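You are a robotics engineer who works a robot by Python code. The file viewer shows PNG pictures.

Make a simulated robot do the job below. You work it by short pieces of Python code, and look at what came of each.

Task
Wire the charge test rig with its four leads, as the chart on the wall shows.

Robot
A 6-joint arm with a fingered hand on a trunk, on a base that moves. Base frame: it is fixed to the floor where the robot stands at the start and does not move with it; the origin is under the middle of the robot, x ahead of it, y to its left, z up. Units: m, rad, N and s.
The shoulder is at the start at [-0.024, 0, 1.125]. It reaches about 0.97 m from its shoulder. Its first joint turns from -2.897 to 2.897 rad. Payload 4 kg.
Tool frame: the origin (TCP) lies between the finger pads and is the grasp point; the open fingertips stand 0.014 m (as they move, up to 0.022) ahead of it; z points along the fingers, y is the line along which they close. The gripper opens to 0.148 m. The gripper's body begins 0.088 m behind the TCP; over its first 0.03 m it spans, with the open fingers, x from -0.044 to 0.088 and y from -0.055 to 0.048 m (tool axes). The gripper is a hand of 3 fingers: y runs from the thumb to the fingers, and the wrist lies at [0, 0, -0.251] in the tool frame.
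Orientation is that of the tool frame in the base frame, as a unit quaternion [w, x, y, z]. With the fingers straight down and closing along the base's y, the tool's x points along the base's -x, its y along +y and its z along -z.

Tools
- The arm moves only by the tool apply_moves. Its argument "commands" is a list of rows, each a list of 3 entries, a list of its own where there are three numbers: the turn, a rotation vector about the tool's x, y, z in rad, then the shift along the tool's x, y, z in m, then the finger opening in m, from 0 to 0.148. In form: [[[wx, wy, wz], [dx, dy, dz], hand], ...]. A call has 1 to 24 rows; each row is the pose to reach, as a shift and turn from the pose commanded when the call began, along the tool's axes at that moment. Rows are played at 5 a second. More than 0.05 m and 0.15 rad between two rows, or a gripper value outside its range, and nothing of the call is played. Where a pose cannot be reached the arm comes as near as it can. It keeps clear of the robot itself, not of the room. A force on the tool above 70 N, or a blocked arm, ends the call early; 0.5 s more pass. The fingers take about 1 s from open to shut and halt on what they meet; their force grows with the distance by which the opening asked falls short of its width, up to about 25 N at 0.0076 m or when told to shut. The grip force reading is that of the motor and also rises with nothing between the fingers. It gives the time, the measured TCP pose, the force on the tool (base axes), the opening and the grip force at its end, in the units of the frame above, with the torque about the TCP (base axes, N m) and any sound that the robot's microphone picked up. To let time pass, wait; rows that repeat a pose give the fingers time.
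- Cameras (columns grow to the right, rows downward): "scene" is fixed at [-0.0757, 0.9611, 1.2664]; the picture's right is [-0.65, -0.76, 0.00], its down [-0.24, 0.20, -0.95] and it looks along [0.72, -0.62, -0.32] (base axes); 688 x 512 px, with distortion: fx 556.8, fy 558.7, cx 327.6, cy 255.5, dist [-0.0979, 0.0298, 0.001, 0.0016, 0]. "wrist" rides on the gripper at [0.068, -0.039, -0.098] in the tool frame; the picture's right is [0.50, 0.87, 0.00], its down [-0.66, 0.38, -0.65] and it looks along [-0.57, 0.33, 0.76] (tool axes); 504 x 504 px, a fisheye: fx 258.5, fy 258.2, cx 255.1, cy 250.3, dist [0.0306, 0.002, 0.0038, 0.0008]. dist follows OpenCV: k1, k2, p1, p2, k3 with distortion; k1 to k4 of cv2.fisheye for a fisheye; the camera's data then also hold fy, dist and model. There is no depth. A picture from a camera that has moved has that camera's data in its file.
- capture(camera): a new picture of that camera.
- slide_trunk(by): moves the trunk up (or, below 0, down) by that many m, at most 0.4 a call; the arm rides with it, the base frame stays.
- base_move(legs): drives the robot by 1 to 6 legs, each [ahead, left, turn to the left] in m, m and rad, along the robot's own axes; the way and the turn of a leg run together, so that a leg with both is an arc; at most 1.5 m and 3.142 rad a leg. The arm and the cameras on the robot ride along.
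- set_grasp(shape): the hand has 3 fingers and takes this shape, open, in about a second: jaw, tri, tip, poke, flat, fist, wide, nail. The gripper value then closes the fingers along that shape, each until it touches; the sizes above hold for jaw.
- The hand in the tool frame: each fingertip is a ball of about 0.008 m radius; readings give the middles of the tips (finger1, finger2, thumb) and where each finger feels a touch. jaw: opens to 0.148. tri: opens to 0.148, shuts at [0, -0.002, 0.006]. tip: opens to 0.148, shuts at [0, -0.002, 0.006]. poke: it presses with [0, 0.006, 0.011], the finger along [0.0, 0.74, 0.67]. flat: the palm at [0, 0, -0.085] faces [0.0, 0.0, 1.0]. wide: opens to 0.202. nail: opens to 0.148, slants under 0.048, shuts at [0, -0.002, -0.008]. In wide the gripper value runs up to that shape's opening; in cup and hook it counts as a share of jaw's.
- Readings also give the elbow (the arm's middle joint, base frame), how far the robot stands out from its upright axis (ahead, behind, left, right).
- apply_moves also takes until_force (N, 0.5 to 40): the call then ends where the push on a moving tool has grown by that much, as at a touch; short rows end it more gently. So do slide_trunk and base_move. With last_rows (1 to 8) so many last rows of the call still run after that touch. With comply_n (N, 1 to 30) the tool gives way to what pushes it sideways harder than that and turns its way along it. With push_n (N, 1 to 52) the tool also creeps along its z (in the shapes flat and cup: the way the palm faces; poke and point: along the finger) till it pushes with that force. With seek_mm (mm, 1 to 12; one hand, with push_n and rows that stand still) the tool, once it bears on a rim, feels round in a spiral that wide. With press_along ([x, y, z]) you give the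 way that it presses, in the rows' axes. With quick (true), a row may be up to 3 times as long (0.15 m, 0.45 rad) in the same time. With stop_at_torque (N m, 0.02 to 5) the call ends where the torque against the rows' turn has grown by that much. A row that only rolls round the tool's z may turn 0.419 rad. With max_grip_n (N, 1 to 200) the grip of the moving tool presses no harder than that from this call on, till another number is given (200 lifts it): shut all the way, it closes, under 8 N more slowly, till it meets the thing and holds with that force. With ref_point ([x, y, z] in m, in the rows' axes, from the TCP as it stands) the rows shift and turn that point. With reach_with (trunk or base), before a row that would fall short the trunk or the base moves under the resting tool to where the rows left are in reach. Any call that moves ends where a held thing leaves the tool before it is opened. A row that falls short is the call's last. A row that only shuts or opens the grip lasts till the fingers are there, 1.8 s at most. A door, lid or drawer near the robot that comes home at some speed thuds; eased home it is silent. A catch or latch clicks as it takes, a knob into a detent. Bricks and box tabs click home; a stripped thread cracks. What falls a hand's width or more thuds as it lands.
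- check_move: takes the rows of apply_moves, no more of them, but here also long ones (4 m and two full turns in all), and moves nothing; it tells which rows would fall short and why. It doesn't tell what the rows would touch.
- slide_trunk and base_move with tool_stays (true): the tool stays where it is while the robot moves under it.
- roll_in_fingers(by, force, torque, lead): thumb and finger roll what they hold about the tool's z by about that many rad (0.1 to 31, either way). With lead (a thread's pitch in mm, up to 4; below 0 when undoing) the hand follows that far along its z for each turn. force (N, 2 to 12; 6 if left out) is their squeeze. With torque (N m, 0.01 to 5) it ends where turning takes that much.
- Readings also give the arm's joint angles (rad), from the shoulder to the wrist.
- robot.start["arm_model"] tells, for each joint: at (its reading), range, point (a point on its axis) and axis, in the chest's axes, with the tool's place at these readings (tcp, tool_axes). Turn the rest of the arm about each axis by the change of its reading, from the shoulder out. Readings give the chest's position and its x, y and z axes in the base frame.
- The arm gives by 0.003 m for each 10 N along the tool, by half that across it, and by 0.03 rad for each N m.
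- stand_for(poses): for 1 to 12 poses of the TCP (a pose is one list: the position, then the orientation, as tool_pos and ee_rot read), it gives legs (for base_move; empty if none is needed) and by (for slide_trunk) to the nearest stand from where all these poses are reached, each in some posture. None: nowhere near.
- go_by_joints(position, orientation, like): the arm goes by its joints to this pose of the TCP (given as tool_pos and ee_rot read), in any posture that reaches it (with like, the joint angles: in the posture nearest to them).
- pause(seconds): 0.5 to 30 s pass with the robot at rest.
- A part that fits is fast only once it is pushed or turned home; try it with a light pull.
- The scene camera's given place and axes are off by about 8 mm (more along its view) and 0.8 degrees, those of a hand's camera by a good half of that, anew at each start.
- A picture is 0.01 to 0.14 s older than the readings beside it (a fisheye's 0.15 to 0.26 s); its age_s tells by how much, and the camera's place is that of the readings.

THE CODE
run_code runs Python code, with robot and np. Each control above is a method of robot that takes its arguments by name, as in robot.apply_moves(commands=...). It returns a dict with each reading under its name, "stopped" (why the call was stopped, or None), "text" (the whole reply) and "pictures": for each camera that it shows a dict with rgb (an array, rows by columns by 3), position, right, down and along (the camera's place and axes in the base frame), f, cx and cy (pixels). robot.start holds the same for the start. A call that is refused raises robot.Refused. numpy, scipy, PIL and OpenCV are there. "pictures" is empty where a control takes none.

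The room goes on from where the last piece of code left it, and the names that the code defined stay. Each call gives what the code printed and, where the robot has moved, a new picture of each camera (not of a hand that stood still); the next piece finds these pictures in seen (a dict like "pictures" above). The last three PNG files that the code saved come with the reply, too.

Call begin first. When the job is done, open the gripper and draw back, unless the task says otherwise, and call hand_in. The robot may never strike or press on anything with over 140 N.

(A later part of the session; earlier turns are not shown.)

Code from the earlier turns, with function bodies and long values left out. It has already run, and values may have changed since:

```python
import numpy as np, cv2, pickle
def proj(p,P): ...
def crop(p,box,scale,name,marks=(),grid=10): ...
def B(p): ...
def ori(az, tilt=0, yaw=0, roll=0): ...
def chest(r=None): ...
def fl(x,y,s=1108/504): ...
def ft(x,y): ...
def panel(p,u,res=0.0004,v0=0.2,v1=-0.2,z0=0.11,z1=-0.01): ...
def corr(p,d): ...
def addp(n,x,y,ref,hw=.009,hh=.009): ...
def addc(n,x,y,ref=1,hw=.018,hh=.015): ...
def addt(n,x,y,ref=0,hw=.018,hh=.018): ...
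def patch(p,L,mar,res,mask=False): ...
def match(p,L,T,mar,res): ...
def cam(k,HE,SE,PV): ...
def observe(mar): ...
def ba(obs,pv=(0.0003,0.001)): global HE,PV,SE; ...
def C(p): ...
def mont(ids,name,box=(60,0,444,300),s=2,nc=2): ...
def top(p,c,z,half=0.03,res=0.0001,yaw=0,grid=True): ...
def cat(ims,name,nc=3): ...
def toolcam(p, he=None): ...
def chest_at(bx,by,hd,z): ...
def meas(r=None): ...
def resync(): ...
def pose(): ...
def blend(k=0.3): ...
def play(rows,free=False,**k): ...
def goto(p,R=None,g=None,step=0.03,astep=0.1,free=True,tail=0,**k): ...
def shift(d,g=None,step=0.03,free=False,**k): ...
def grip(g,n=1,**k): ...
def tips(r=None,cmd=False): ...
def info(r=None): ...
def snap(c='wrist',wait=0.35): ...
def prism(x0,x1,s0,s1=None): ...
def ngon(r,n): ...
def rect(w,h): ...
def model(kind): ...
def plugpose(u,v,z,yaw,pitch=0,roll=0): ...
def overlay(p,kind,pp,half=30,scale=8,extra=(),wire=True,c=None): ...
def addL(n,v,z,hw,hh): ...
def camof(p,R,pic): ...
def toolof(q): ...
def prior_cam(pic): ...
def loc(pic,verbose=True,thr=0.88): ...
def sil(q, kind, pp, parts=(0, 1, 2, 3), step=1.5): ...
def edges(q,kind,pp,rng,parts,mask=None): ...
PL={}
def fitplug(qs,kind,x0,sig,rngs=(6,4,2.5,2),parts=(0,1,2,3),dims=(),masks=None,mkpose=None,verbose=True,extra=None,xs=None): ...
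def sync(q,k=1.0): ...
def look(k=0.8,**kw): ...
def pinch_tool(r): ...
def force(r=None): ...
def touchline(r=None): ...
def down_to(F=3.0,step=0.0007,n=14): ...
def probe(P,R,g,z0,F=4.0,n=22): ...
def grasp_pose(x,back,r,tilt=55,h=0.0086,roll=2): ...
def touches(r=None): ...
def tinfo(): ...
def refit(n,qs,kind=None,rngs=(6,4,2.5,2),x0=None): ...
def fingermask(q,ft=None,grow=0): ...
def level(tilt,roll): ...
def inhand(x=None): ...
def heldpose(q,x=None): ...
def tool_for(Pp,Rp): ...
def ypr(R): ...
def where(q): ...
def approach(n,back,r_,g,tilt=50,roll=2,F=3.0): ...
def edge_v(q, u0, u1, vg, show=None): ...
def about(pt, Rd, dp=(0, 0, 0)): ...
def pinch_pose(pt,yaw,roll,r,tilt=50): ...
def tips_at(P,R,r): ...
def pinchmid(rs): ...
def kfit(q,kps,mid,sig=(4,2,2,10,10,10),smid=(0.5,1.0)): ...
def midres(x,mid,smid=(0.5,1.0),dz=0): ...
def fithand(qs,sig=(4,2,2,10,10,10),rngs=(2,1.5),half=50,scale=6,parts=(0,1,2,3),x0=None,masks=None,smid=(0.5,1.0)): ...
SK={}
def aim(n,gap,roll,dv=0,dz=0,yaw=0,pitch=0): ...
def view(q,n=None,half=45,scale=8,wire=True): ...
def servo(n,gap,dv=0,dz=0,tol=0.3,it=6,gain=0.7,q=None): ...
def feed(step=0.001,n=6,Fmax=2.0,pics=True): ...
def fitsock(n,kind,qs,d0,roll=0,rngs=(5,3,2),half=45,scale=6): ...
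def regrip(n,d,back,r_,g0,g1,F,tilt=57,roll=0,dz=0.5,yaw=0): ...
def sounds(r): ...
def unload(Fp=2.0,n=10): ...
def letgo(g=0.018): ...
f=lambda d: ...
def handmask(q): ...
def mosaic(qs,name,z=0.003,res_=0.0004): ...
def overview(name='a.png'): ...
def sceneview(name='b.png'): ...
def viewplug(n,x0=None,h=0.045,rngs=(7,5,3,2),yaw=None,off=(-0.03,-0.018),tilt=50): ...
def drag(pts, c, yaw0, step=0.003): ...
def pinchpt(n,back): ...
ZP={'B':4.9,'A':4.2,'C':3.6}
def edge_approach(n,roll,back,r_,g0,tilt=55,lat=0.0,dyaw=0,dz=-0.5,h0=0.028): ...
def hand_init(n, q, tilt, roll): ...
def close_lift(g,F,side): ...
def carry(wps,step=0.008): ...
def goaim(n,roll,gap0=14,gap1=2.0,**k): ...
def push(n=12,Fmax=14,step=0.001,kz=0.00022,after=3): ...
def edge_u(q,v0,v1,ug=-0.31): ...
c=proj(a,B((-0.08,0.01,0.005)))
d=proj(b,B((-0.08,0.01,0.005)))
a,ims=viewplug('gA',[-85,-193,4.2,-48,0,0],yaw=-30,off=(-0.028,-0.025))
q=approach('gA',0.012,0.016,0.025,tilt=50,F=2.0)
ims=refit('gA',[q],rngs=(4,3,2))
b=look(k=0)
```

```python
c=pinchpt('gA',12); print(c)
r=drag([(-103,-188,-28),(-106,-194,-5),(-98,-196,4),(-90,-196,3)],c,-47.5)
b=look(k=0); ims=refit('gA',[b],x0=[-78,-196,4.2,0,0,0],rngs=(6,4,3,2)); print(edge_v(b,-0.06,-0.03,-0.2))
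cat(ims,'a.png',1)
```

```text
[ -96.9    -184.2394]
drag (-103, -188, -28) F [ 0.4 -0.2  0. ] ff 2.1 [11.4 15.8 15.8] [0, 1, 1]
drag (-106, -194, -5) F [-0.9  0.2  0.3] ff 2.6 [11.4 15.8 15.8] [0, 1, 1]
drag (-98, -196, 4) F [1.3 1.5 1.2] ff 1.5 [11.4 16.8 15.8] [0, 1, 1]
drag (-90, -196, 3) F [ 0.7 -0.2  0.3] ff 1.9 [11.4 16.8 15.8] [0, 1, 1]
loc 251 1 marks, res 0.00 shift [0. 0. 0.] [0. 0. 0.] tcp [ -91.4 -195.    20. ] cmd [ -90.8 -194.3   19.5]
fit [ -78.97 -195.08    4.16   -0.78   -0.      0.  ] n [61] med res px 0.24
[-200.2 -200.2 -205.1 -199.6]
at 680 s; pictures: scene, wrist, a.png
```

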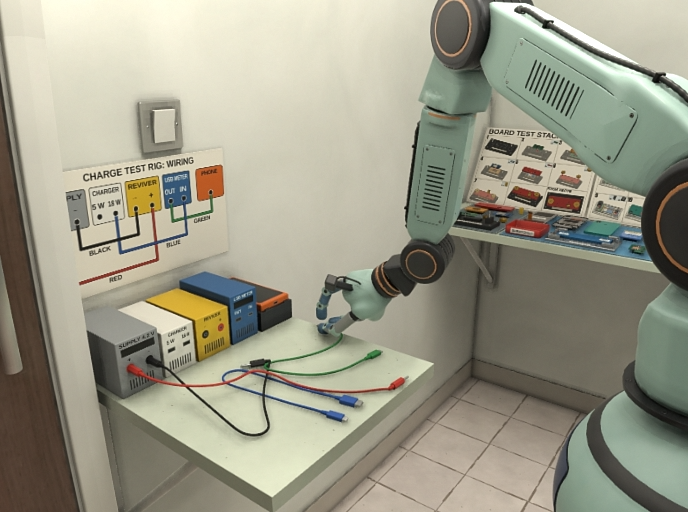

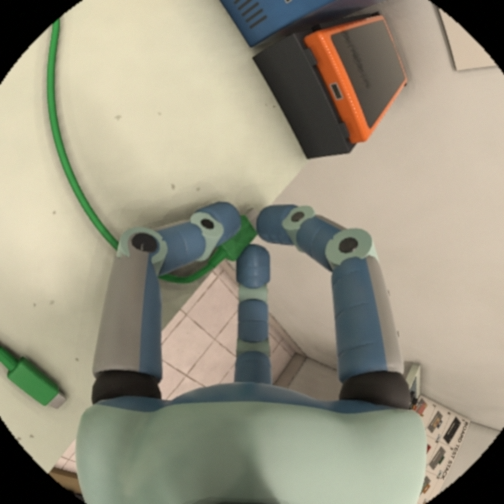

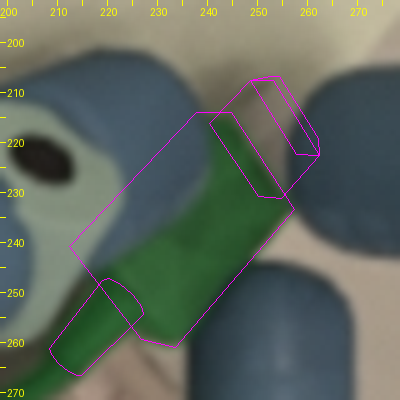

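```python
r=shift((0,-0.001,0),step=0.001,tail=2)
r=grip(0.026,4); r=shift((0,0,0.004),step=0.002,tail=1); r=shift((-0.012,-0.010,0.016),step=0.006,tail=2)
b=look(k=0.5); ims=refit('gA',[b],rngs=(6,4,3,2)); print(edge_v(b,-0.06,-0.03,-0.2),ZP)
cat(ims,'a.png',1); s_=sceneview()
```

```text
loc 252 1 marks, res 0.00 shift [0. 0. 0.] [0. 0. 0.] tcp [-102.4 -205.6   39.6] cmd [-102.8 -205.3   39.5]
fit [ -79.08 -194.86    4.2     6.41   -0.      0.  ] n [14] med res px 0.79
[-199.1 -199.1 -199.3 -199.1] {'B': 4.9, 'A': 4.2, 'C': 3.6}
at 685 s; pictures: scene, wrist, a.png, b.png
```

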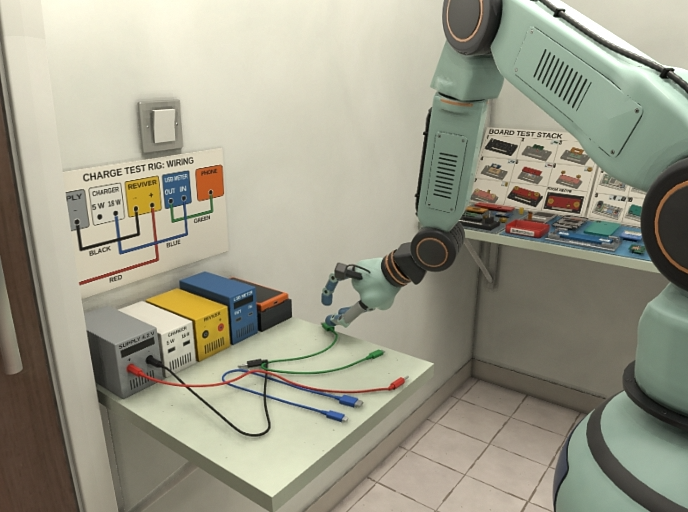

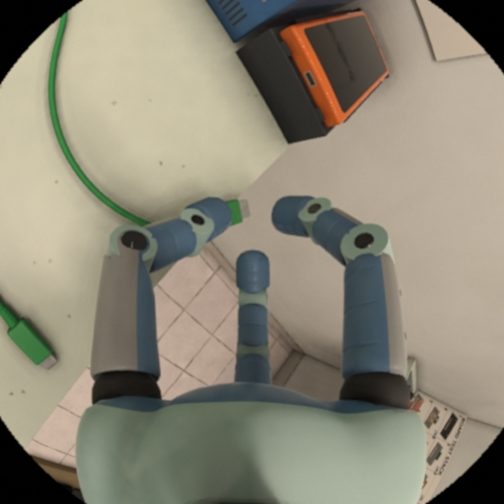

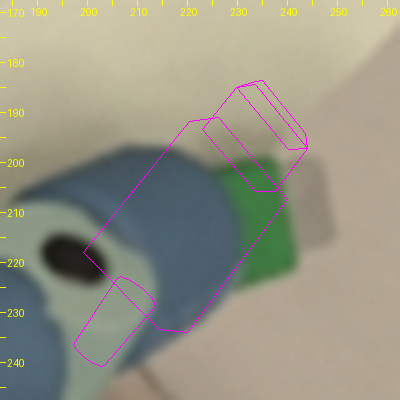

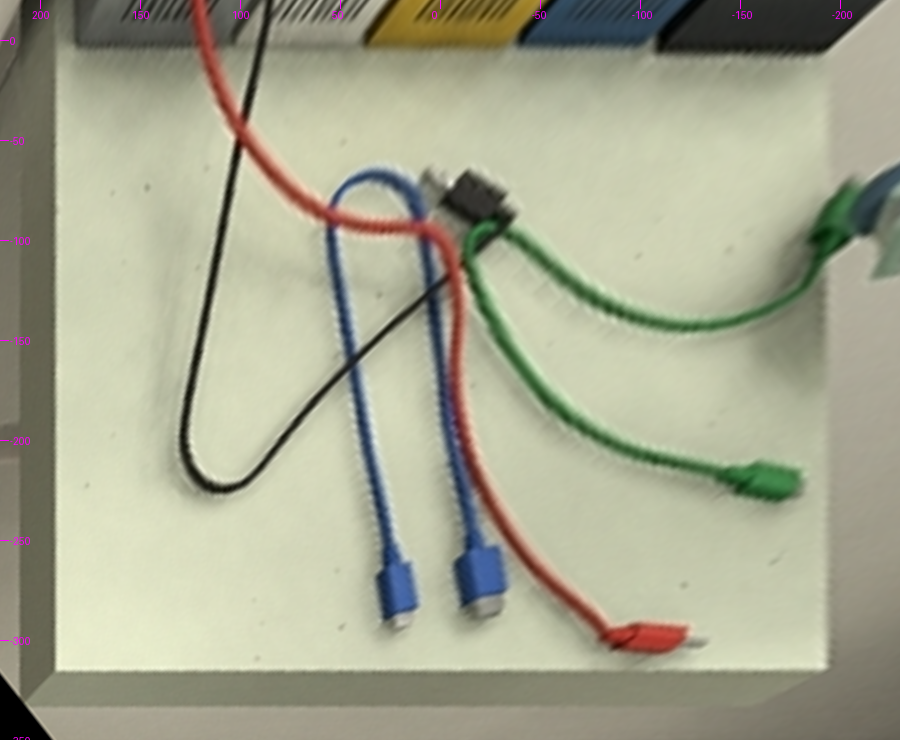

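```python
a,ims=viewplug('gA',[-84,-199,4.2,-35,0,0],yaw=-25,off=(-0.028,-0.025))
print(edge_v(a,-0.07,-0.03,-0.2))
cat([ims[0],cv2.resize(top(a,(-0.09,-0.19),0.0075,half=0.04,res=0.0002),(ims[0].shape[1],ims[0].shape[0]))],'a.png',2)
```

```text
loc 254 1 marks, res 0.00 shift [0. 0. 0.] [0. 0. 0.] tcp [-131.9 -205.2   46.2] cmd [-131.1 -204.7   45.2]
fit [ -86.91 -201.48    4.2   -35.41   -0.01   -0.  ] n [85] med res px 0.56
[-199.5 -199.6 -199.6 -199.4]
at 687 s; pictures: scene, wrist, a.png
```

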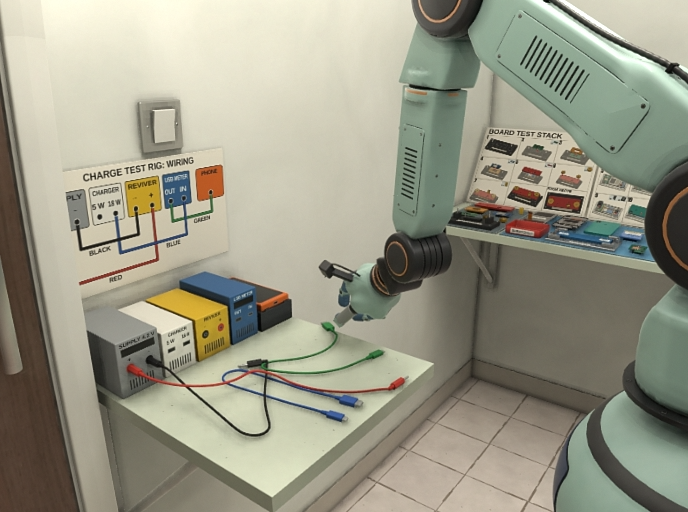

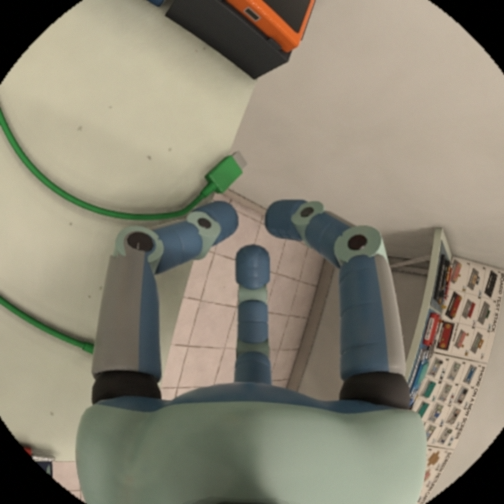

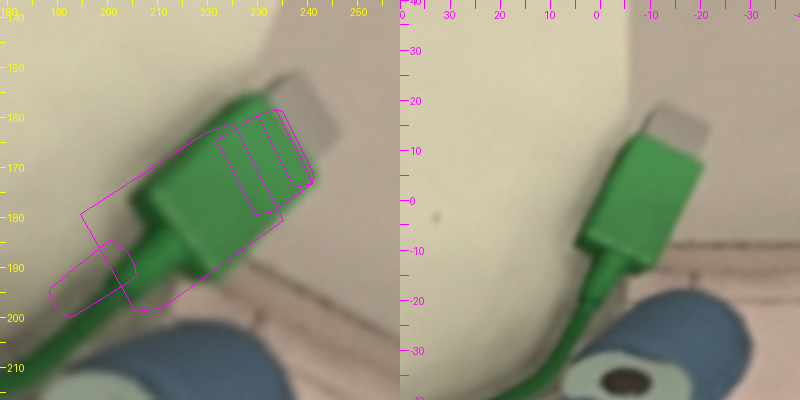

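```python
ims=refit('gA',[a],x0=[-79,-205,4.2,-26,0,0],rngs=(4,3,2))
x=fitplug([a],'A',PL['gA'],[3,3,1,5,5,8],rngs=(3,2)); ims.append(overlay(a,'A',plugpose(*x),half=40,scale=5))
s_=C(seen['scene']); ims.append(cv2.resize(overlay(s_,'A',plugpose(*PL['gA']),half=16,scale=12),(400,400)))
cat(ims,'a.png',3)
```

```text
fit [ -79.46 -204.17    4.19  -26.4    -0.04    0.  ] n [92] med res px 0.14
fit [ -79.61 -204.03    4.29  -26.86   -1.99   -0.3 ] n [91] med res px 0.12
at 687 s; pictures: a.png
```

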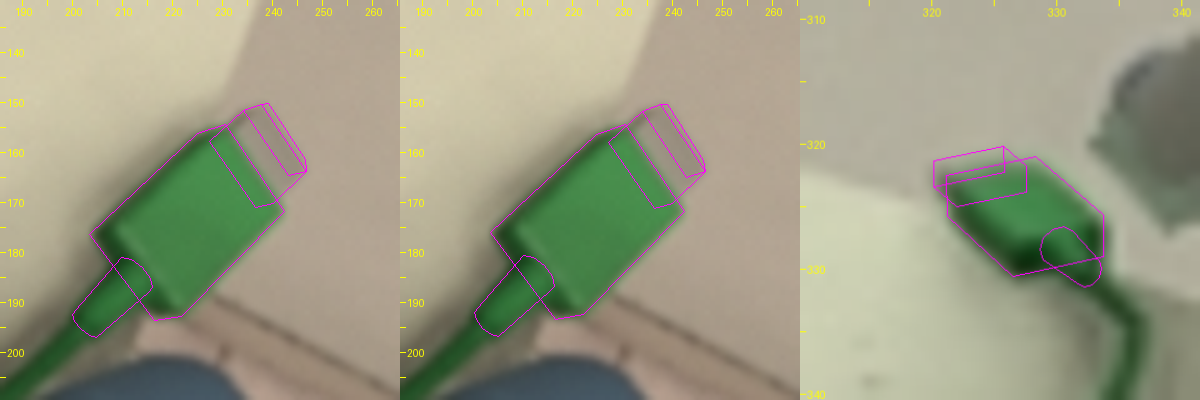

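```python
q1,ims=edge_approach('gA',roll=13,back=18.5,r_=0.016,g0=0.025,dz=2.0)
cat(ims,'a.png',1)
```

```text
[[-83.7, -207.9, 28.9], [-104.7, -210.5, 0.4], [-89.3, -179.5, 8.4]] [[-85.7, -206.0, 25.4], [-102.0, -208.0, 3.1], [-90.0, -183.8, 9.3]]
loc 255 3 marks, res 0.28 shift [-0.15 -0.43 -0.39] [-0.5  1.6  0.4] tcp [ -97.5 -199.2   45. ] cmd [ -97.3 -197.8   43.9]
loc 256 1 marks, res 0.00 shift [0. 0. 0.] [0. 0. 0.] tcp [ -97.4 -198.7   22.1] cmd [ -97.3 -197.8   23.9]
cmd [ -97.3 -197.8   17.9] meas [ -97.2 -196.2   18. ] F [ 0.3 -0.  -0.2] w 0.0238 ff 0.2 r [19.7 19.9 20.3] z [5.8 5.8 6.9]
fit [ -80.15 -203.5     4.12  -26.73   -0.07    0.01] n [98] med res px 0.24
   err [-0.9  0.3 -1.1] F [ 0.3 -0.  -0.2] [0, 0, 0]
fit [ -80.32 -203.36    4.15  -27.13   -0.07    0.01] n [96] med res px 0.22
   err [-0.7  0.  -0.8] F [0.5 0.2 1.5] [0, 0, 1]
fit [ -79.98 -203.47    4.15  -27.     -0.07    0.01] n [92] med res px 0.27
   err [-0.4 -0.2 -0.9] F [-0.5  0.4  1. ] [0, 0, 1]
cmd [ -98.6 -197.6   17.1] meas [ -97.8 -195.7   16.9] F [-0.5  0.4  1. ] w 0.0252 ff 0.1 r [19.7 19.9 19.2] z [5.8 5.8 5.7]
    touch: [-, -, [-0.0053, -0.0221, 0.015]]
   tips [[-85.0, -206.0, 29.3], [-104.9, -207.8, 1.7], [-90.6, -178.6, 9.3]] contacts (rig axes, from tip) [None, None, [5.0, 0.1, -9.6]]
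at 693 s; pictures: scene, wrist, a.png
```

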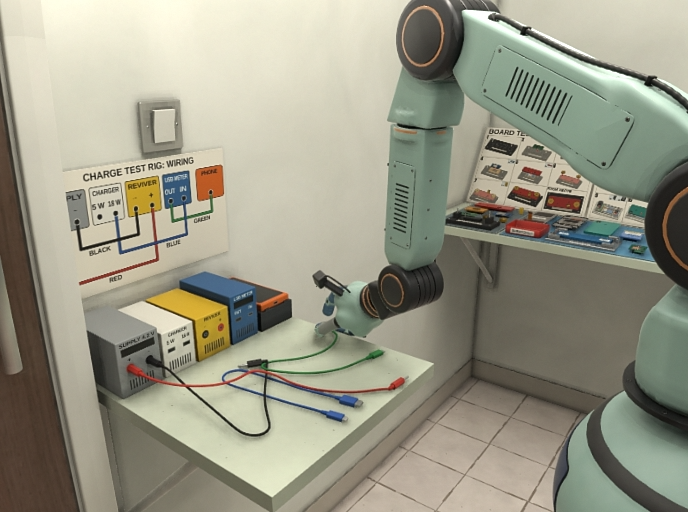

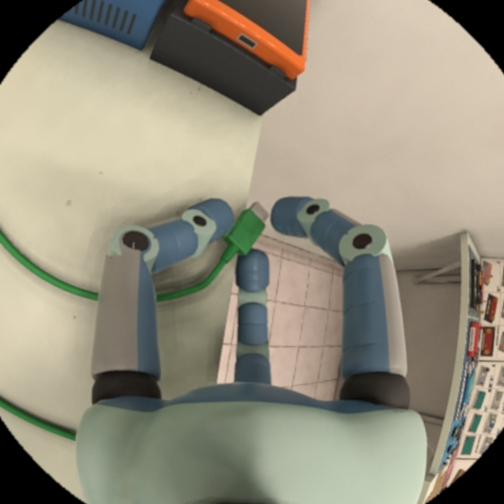

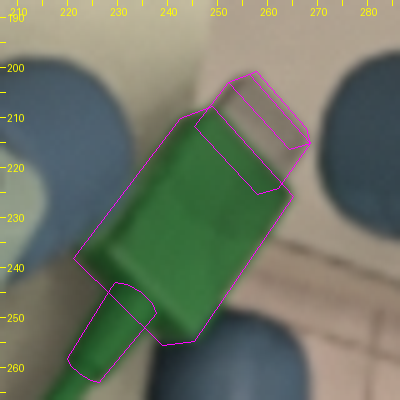

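```python
hand_init('gA',q1,55,0)
r=grip(0.008,7,max_grip_n=5); info(); tinfo(); qa=look(k=0)
r=shift((0,0,0.004),step=0.002,tail=2); info(); tinfo(); qb=look(k=0)
ims=fithand([qa],rngs=(3,2,1.5)); ims+=fithand([qb],rngs=(3,2,1.5)); where(qb)
cat(ims,'a.png',2)
```

```text
prior [ 18.5  -1.2 -12.8  -0.9  -0.2 -12.8]
cmd [ -98.6 -197.6   17.1] meas [ -98.1 -195.5   16.5] F [0.1 0.  0.8] w 0.0167 ff 3.2 r [10.7 16.2 15.8] z [3.9 6.  4.9]
    touch: [-, [-0.0118, 0.0024, 0.0061], [-0.0018, -0.0101, 0.0043]]
   tips [[-90.6, -201.1, 22.8], [-102.9, -206.2, 3.7], [-91.5, -181.4, 10.9]] contacts (rig axes, from tip) [None, [2.3, 5.9, 0.4], [-2.7, -5.5, -0.3]]
loc 260 1 marks, res 0.00 shift [0. 0. 0.] [0. 0. 0.] tcp [ -97.7 -196.5   16.4] cmd [ -98.6 -197.6   17.1]
cmd [ -98.6 -197.6   21.1] meas [ -97.3 -195.    20.2] F [ 0.1 -0.1 -0.3] w 0.0168 ff 3.0 r [10.7 16.7 15.8] z [3.9 6.3 4.9]
    touch: [-, [-0.0122, 0.003, 0.006], [-0.0014, -0.0113, 0.0055]]
   tips [[-89.8, -200.7, 26.5], [-102.2, -205.5, 6.5], [-90.7, -180.9, 14.6]] contacts (rig axes, from tip) [None, [2.0, 5.1, 1.2], [-1.4, -4.6, -0.9]]
loc 261 1 marks, res 0.00 shift [0. 0. 0.] [0. 0. 0.] tcp [ -97.3 -196.6   20.1] cmd [ -98.6 -197.6   21.1]
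fit [ 19.32  -0.03 -11.03  -0.25  -1.84 -11.61] n [60] med res px 0.23
   off the pinch middle (left, up) [ 0.2  -1.01]
fit [ 19.1   -0.6  -11.76  -2.18  -2.28 -11.77] n [63] med res px 0.21
   off the pinch middle (left, up) [ 0.3  -1.15]
   plug shoulder [ -79.21 -203.24    8.62] nose [ -70.37 -207.89    8.19] yaw/pitch/roll [-27.8  -2.4   1.1]
at 696 s; pictures: scene, wrist, a.png
```

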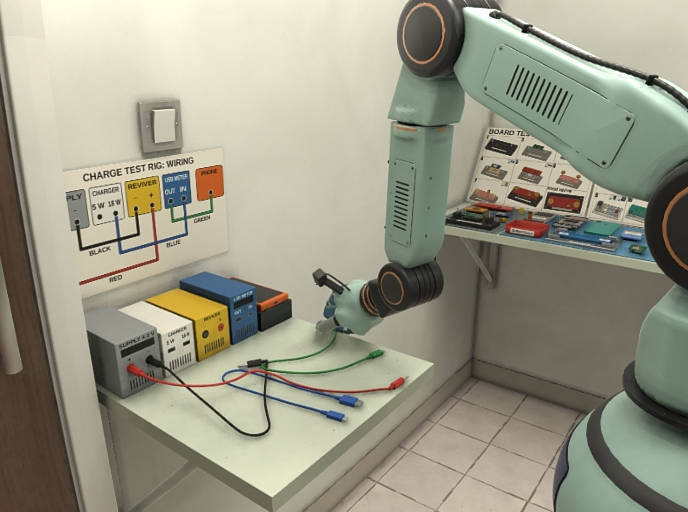

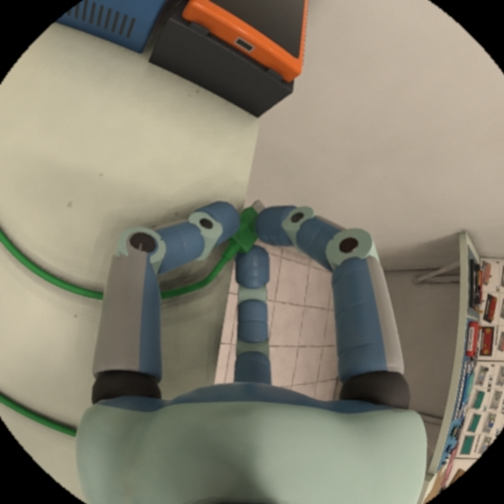

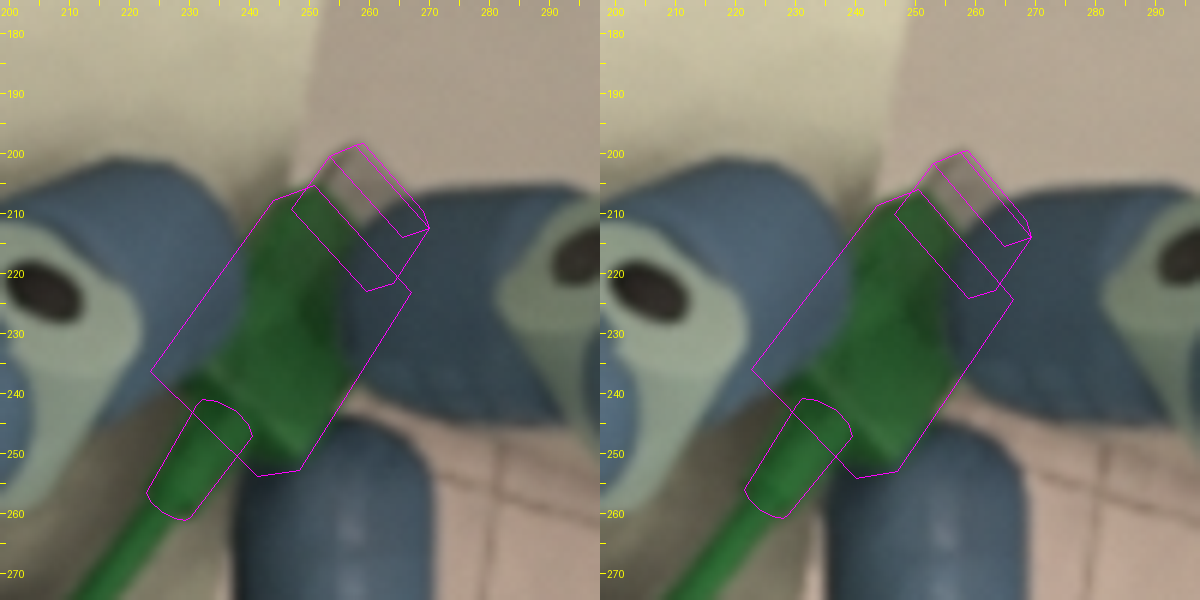

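```python
r=shift((0,0.002,0.008),step=0.003,tail=1); r=shift((0,0.03,0.002),step=0.005,tail=2); info(); tinfo(); qa=look(k=0.5)
r=grip(0.008,4,max_grip_n=8); info(); tinfo(); qb=look(k=0)
ims=fithand([qa],rngs=(3,2,1.5)); ims+=fithand([qb],rngs=(3,2,1.5)); where(qb)
cat(ims,'a.png',2)
```

```text
cmd [ -98.6 -165.6   31.1] meas [ -98.6 -164.9   29.7] F [-0.3  0.1 -0. ] w 0.0167 ff 2.9 r [10.7 16.5 15.8] z [3.9 6.3 4.9]
    touch: [-, [-0.0122, 0.0029, 0.0056], [-0.0022, -0.0102, 0.0051]]
   tips [[-91.0, -170.6, 36.0], [-103.1, -176.5, 17.1], [-92.0, -150.9, 24.1]] contacts (rig axes, from tip) [None, [1.3, 6.4, 0.3], [-2.3, -5.7, -1.1]]
loc 262 3 marks, res 0.26 shift [-0.72 -0.09 -0.17] [-0.7  1.2  1.8] tcp [ -99.8 -165.8   29.9] cmd [ -98.6 -165.6   31.1]
cmd [ -99.2 -165.7   30.5] meas [ -98.4 -165.    29.7] F [-0.  -0.1 -0.2] w 0.0158 ff 4.1 r [ 9.3 16.7 15.6] z [4.  7.2 5.4]
    touch: [-, [-0.0123, 0.0034, 0.0068], [-0.0034, -0.0098, 0.005]]
   tips [[-91.5, -170.5, 34.8], [-102.5, -176.1, 15.9], [-91.7, -151.3, 23.3]] contacts (rig axes, from tip) [None, [1.7, 5.2, 0.9], [-3.2, -5.8, -1.2]]
loc 263 3 marks, res 0.25 shift [-0.81 -0.08 -0.03] [-0.5  1.   1.8] tcp [ -99.7 -165.9   30. ] cmd [ -99.2 -165.7   30.5]
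fit [ 19.36  -0.48 -11.56  -1.19  -2.75  -9.32] n [65] med res px 0.18
   off the pinch middle (left, up) [ 0.36 -1.4 ]
fit [ 20.15  -0.14 -12.51   0.64  -4.17  -5.35] n [63] med res px 0.19
   off the pinch middle (left, up) [ 0.19 -0.86]
   plug shoulder [ -80.42 -172.41   17.87] nose [ -71.35 -176.55   17.22] yaw/pitch/roll [-24.6  -3.7   7.4]
at 700 s; pictures: scene, wrist, a.png
```

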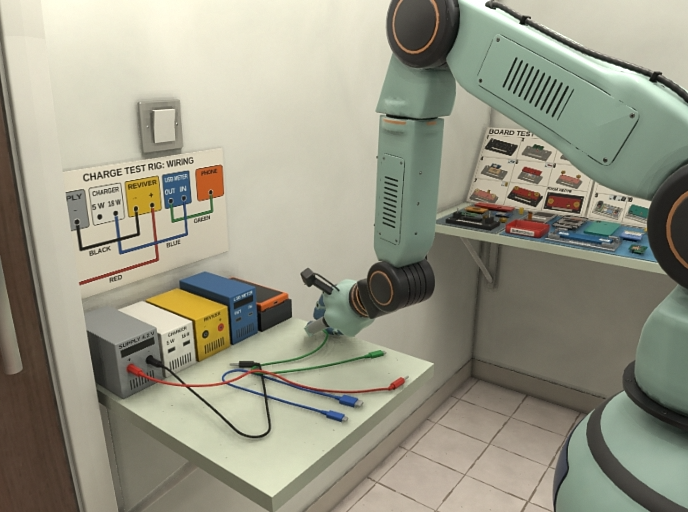

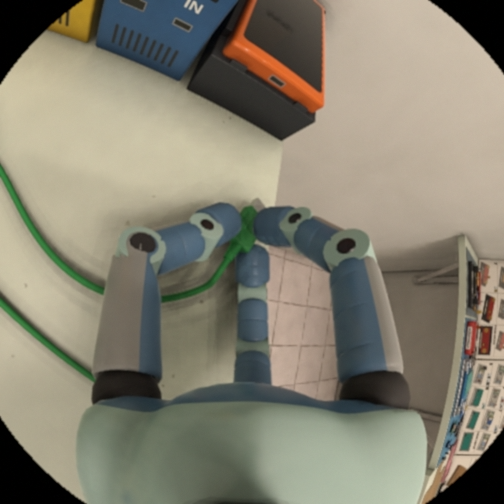

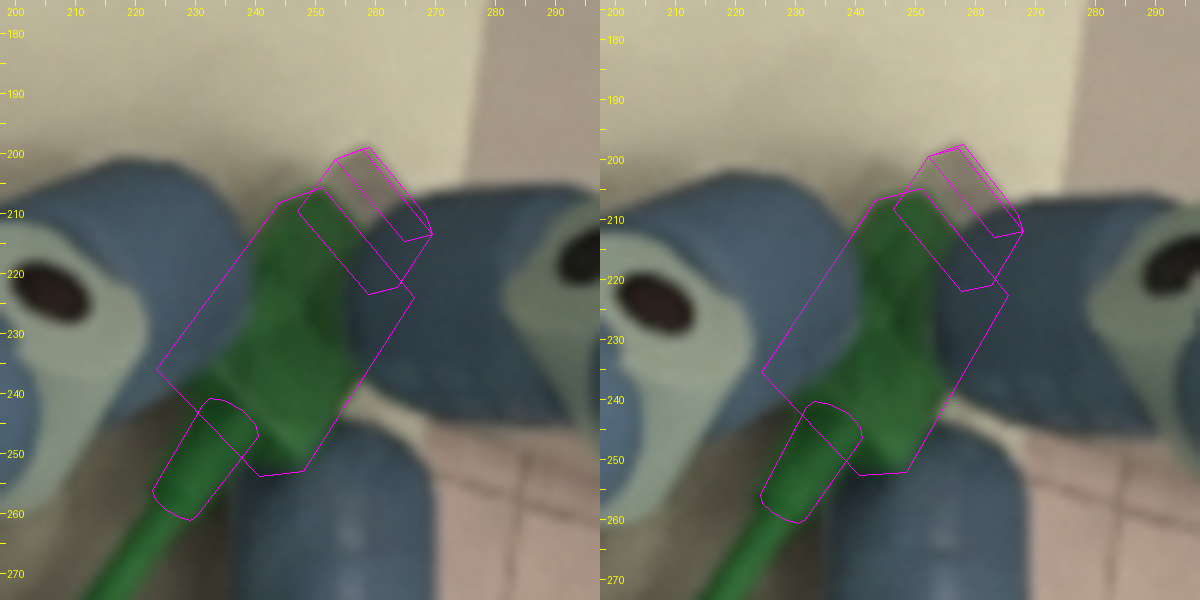

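```python
ok=carry([((-0.095,-0.135,0.052),ori(30,55,-14,11)),((-0.075,-0.09,0.06),ori(30,54,-4,8)),((-0.062,-0.06,0.06),ori(30,53,0,6))])
qa=look(k=0.6); info(); tinfo()
ims=fithand([qa],rngs=(3,2,1.5)); where(qa)
s_=C(snap('scene',0)); ims.append(cv2.resize(overlay(s_,'A',heldpose(qa),half=25,scale=12),ims[0].shape[:2]))
cat(ims,'a.png',2)
```

```text
carry (-0.095, -0.135, 0.052) F [-0.3 -0.4 -0.6] ff 3.5 [ 9.3 16.8 16.4] [0, 1, 1]
carry (-0.075, -0.09, 0.06) F [ 0.4  0.4 -0.3] ff 3.5 [ 9.3 16.8 16.3] [0, 1, 1]
carry (-0.062, -0.06, 0.06) F [ 0.  -0.8 -0.4] ff 4.2 [ 9.3 16.8 16.3] [0, 1, 1]
loc 264 14 marks, res 0.12 shift [-0.1  -0.29  0.18] [0.7 0.7 0.3] tcp [-62.3 -60.3  59.5] cmd [-62.1 -59.5  59.8]
cmd [-62.3 -60.   59.6] meas [-62.5 -58.2  59.5] F [ 0.  -0.8 -0.4] w 0.0159 ff 4.2 r [ 9.3 16.8 16.3] z [4.  6.3 6.8]
    touch: [-, [-0.0111, 0.0036, 0.0061], [-0.0022, -0.01, 0.0045]]
   tips [[-53.7, -59.5, 64.5], [-62.4, -71.7, 47.6], [-61.8, -43.1, 50.5]] contacts (rig axes, from tip) [None, [0.1, 5.9, 1.1], [-1.2, -6.8, 1.6]]
fit [ 20.49  -0.31 -13.47  -0.83  -6.71  -8.23] n [51] med res px 0.18
   off the pinch middle (left, up) [ 0.2  -0.67]
   plug shoulder [-42.26 -59.17  45.43] nose [-32.37 -59.17  43.96] yaw/pitch/roll [ 0.  -8.5 -2.2]
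at 705 s; pictures: scene, wrist, a.png
```

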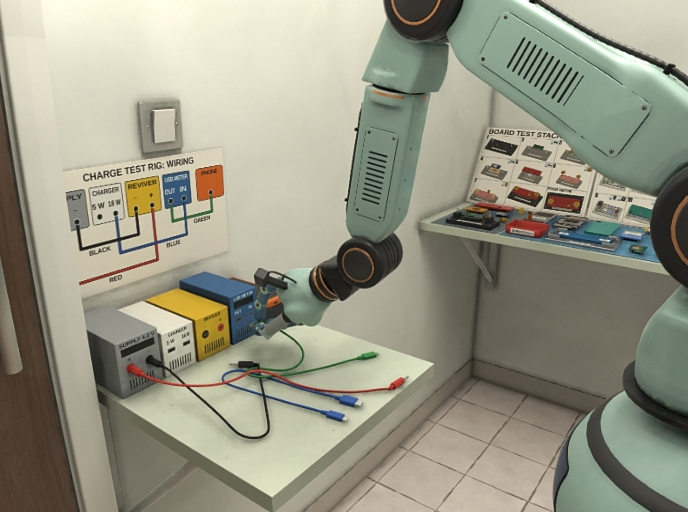

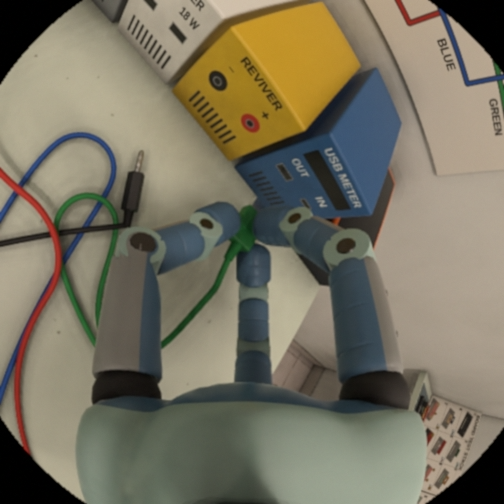

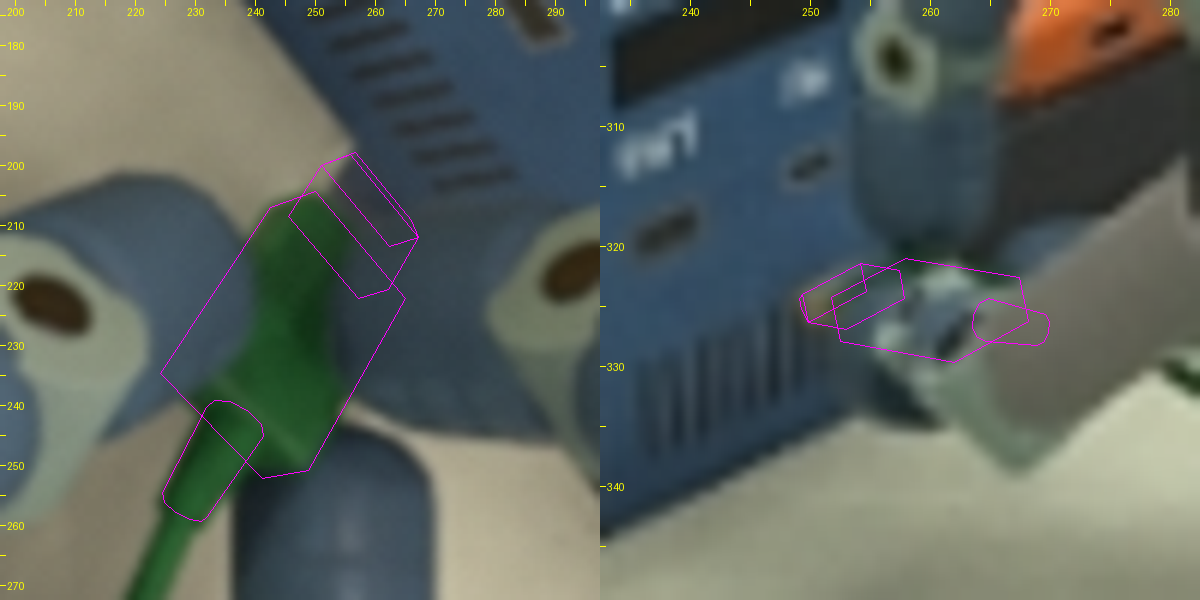

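```python
r=shift((-0.018,0,0),step=0.005,tail=2); qa=look(k=0.6); qb=look(k=0)
ims=fithand([qa,qb],rngs=(3,2,1.5),half=40,scale=7); where(qa)
ss=[C(snap('scene',0.1)) for i in range(4)]; s_=dict(ss[0]); s_['rgb']=np.mean([s['rgb'] for s in ss],0).astype(np.uint8)
ims[1]=cv2.resize(overlay(s_,'A',heldpose(qa),half=20,scale=14),ims[0].shape[:2])
ims.append(overlay(qa,'A',heldpose(qa),half=40,scale=7,wire=False)); ims.append(overlay(s_,'A',heldpose(qa),half=20,scale=14,wire=False))
cat(ims,'a.png',2)
```

```text
loc 266 15 marks, res 0.12 shift [ 0.16 -0.81 -0.18] [-0.2  2.3  0.3] tcp [-80.5 -60.9  59.5] cmd [-80.3 -60.   59.6]
loc 267 15 marks, res 0.12 shift [ 0.14 -0.84 -0.22] [-0.2  2.6  0.3] tcp [-80.5 -60.9  59.5] cmd [-80.4 -60.5  59.6]
fit [ 20.23   0.01 -13.34  -0.76  -5.79  -7.14] n [59, 61] med res px 0.21
   off the pinch middle (left, up) [ 0.2  -1.03]
   plug shoulder [-60.73 -59.47  45.65] nose [-50.82 -59.48  44.33] yaw/pitch/roll [-0.1 -7.6 -1.1]
at 709 s; pictures: scene, wrist, a.png
```

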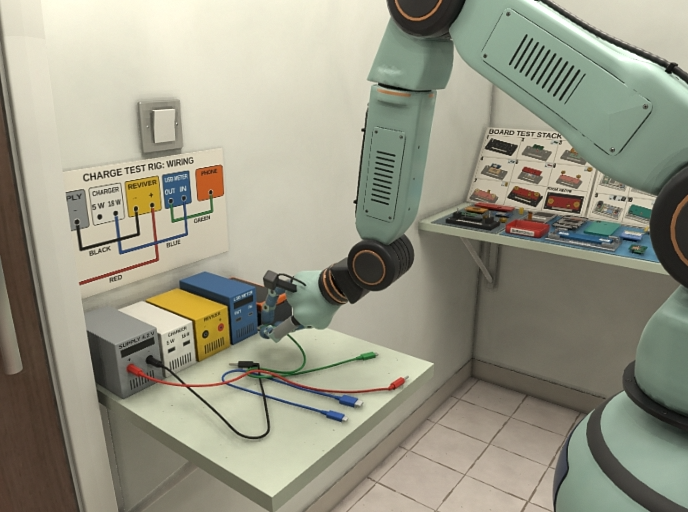

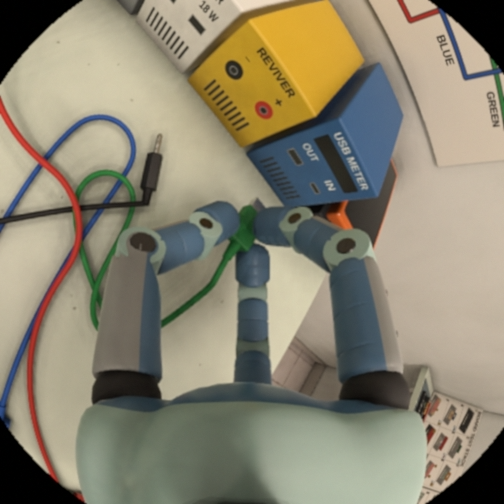

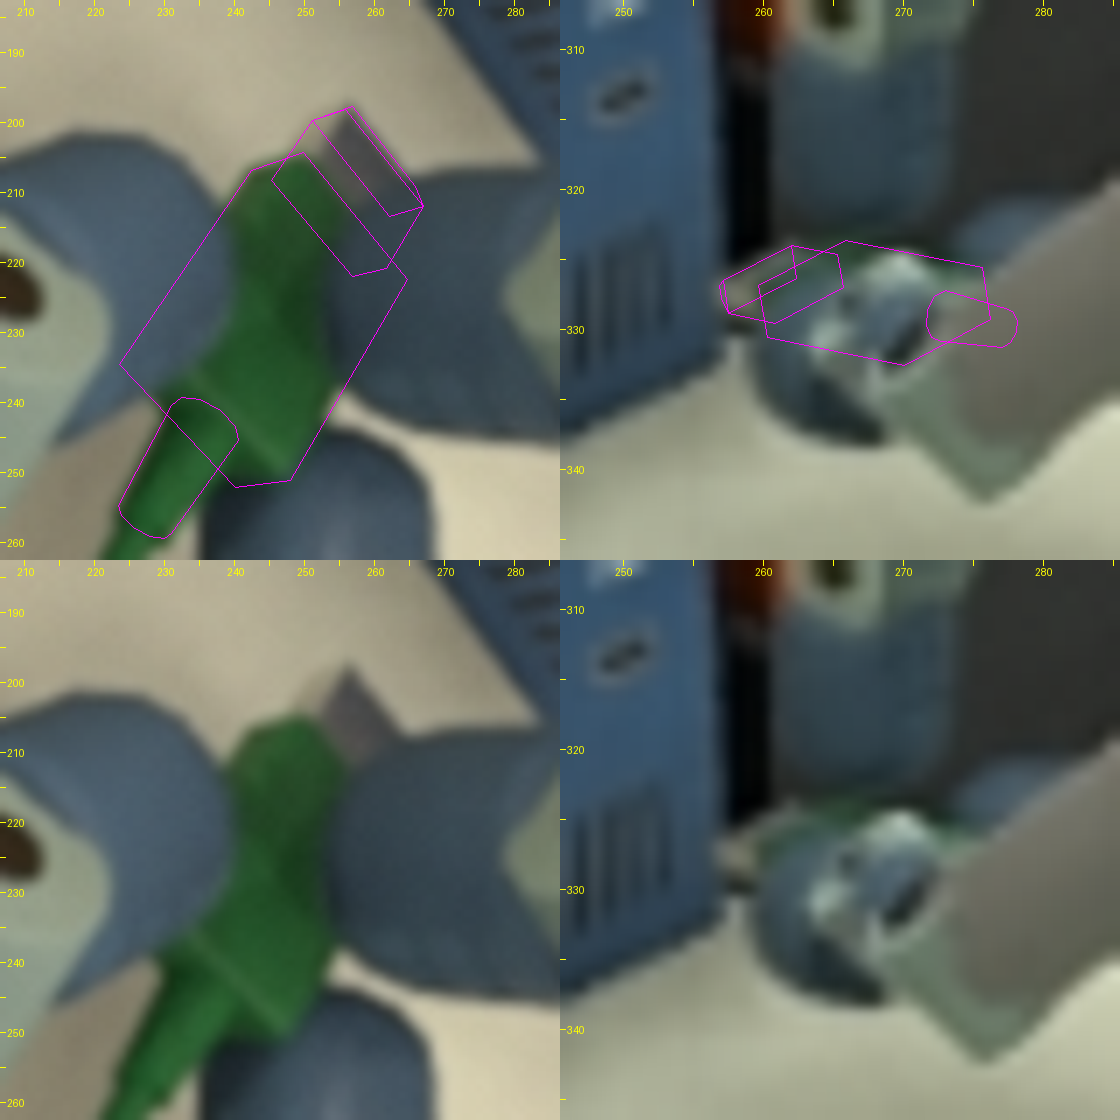

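```python
P,R=aim('OUT',25,0,dz=2,pitch=-1); r=goto(P,R,step=0.006,astep=0.04,tail=2,free=False); q=look(k=0.6); where(q); info()
im0=view(q,'OUT',half=45,scale=6)
q=goaim('OUT',0,gap0=12,gap1=2.0); where(q); info(); tinfo()
s_=C(snap('scene',0.1))
cat([im0,view(q,'OUT',half=45,scale=6),view(q,None,half=45,scale=6,wire=False),overlay(s_,'A',heldpose(q),half=18,scale=15,extra=[B(SK['OUT'])])],'a.png',2)
```

```text
loc 272 13 marks, res 0.12 shift [-0.35 -0.29  0.68] [ 1.5 -0.   0.3] tcp [-56.5 -60.5  59. ] cmd [-56.3 -60.   58.5]
   plug shoulder [-35.21 -58.81  47.47] nose [-25.22 -58.8   47.27] yaw/pitch/roll [ 0.1 -1.1  0.1]
cmd [-56.4 -60.3  58.8] meas [-55.7 -58.9  57.9] F [-0.2 -0.   0.2] w 0.0156 ff 3.4 r [ 9.3 16.8 16.9] z [4.  6.2 4.9]
    touch: [-, [-0.0111, 0.0025, 0.0062], [-0.0031, -0.0105, 0.0059]]
loc 273 12 marks, res 0.15 shift [ 0.41 -1.05  0.21] [0.2 1.4 0.1] tcp [-42.5 -60.5  58.8] cmd [-43.5 -60.   58.9]
   plug shoulder [-21.13 -58.77  47.58] nose [-11.13 -58.76  47.52] yaw/pitch/roll [ 0.1 -0.3  0. ]
cmd [-42.9 -60.3  58.8] meas [-42.7 -58.6  58.4] F [-0.   0.2 -0. ] w 0.0156 ff 3.8 r [ 9.3 16.8 16.9] z [4.  6.2 4.9]
    touch: [-, [-0.0109, 0.0033, 0.0054], [-0.0019, -0.0099, 0.005]]
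   err [ 2.56 -1.41 -0.26] [-0.   0.1 -0.1]
   err [-0.13  0.46  0.84] [ 0.   0.1 -0.1]
   err [-0.13  0.38 -0.71] [-0.   0.  -0.1]
   err [-0.17  0.42 -0.72] [-0.   0.  -0.1]
   err [ 0.5  -0.39 -0.75] [-0.   0.1 -0.1]
   err [ 0.47 -0.34 -0.73] [-0.   0.  -0.1]
   plug shoulder [-12.47 -57.93  45.52] nose [ -2.47 -57.93  45.53] yaw/pitch/roll [-0.   0.  -0.1]
cmd [-34.1 -60.3  54.8] meas [-33.8 -58.5  56.3] F [ 0.  -0.4 -0.3] w 0.0163 ff 3.4 r [ 9.3 16.  16.9] z [4.  6.5 4.9]
    touch: [-, [-0.0108, 0.0039, 0.0065], [-0.0028, -0.0118, 0.0061]]
   tips [[-25.8, -59.9, 62.4], [-31.9, -71.0, 44.5], [-33.9, -42.8, 48.2]] contacts (rig axes, from tip) [None, [0.2, 5.0, 1.2], [1.3, -5.6, -1.0]]
at 721 s; pictures: scene, wrist, a.png
```

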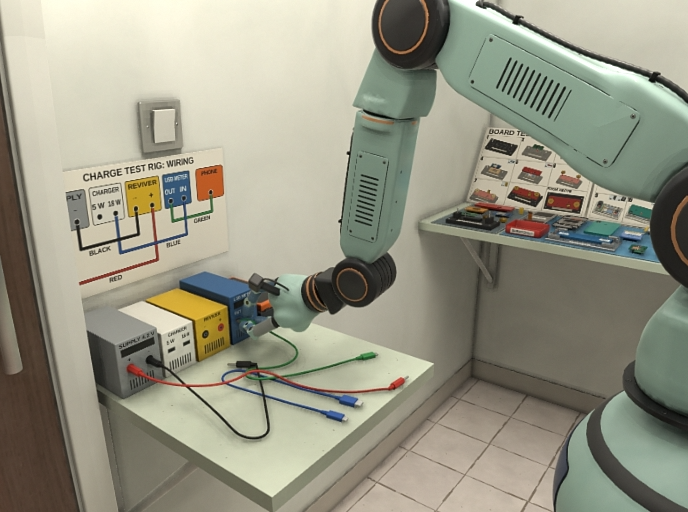

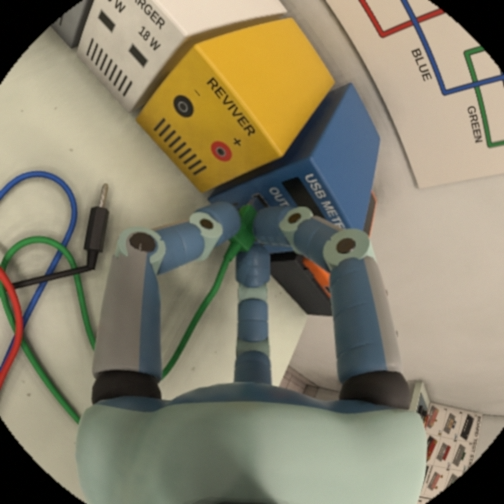

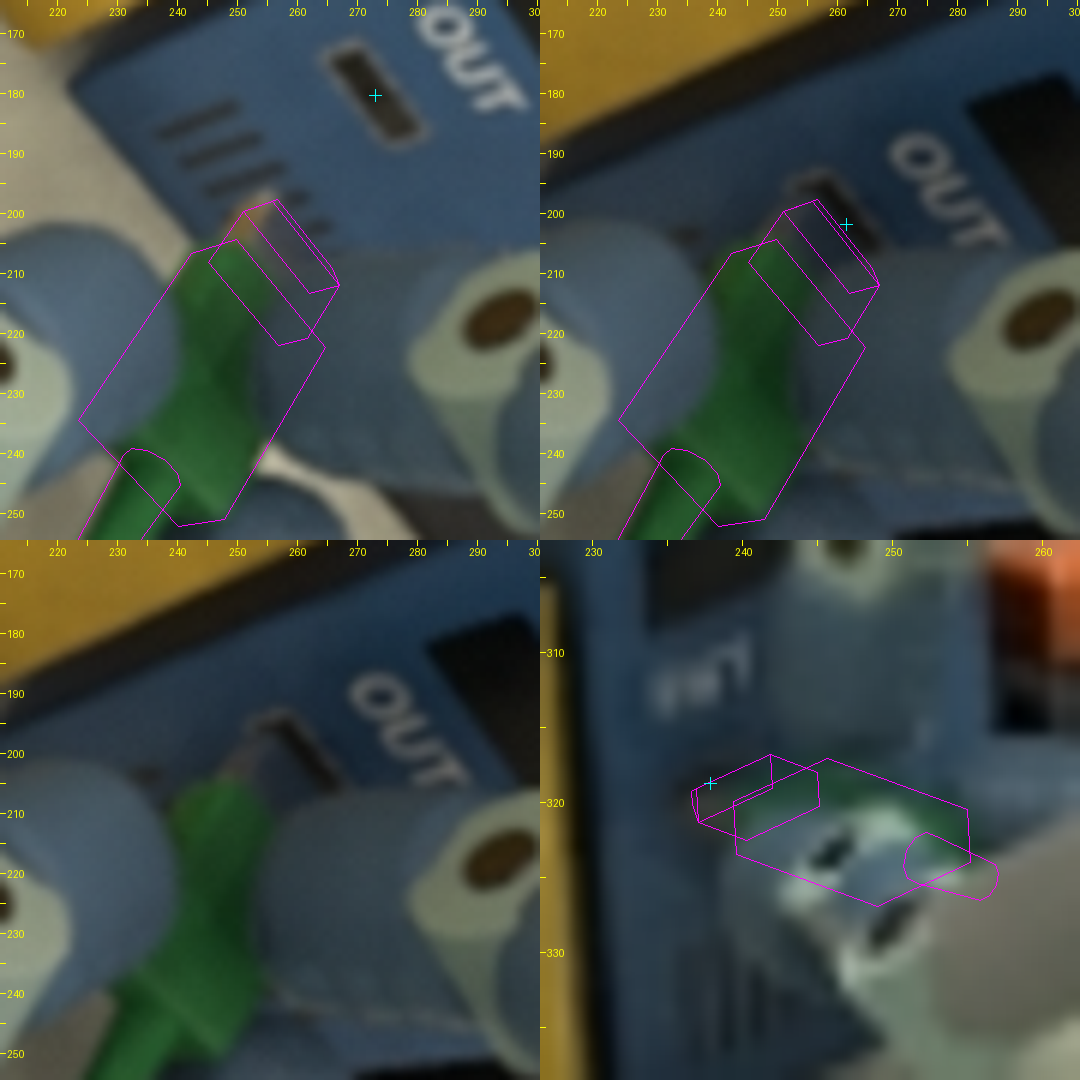

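```python
r=shift((0.0005,-0.0001,-0.0004),tail=3); q=look(k=0,verbose=False); where(q)
o=feed(0.001,8,2.5)
cat([view(o[-1],'OUT',half=45,scale=6),view(o[-1],None,half=45,scale=6,wire=False)],'a.png',2)
```

```text
plug shoulder [-12.52 -57.91  44.56] nose [ -2.52 -57.92  44.57] yaw/pitch/roll [-0.   0.1 -0.1]
nose [ -1.1 -58.1  44.5] F [-0.  -0.   0.3] ff 3.8 r [ 9.3 16.  16.9] [0, 1, 1] []
nose [  0.3 -58.3  44.6] F [-0.  -0.  -0.4] ff 3.9 r [ 9.3 16.  17.6] [0, 1, 1] []
nose [  0.3 -58.3  44.5] F [-0.1 -0.1  0.2] ff 3.4 r [ 9.3 16.  17.6] [0, 1, 1] []
nose [  1.3 -58.   43.7] F [-1.3 -0.7 -0.1] ff 3.3 r [ 9.3 16.  17.6] [0, 1, 1] []
nose [  2.1 -58.2  44.1] F [-2.7 -0.2  0. ] ff 8.1 r [ 5.  14.9 14.9] [0, 1, 1] []
at 727 s; pictures: scene, wrist, a.png
```

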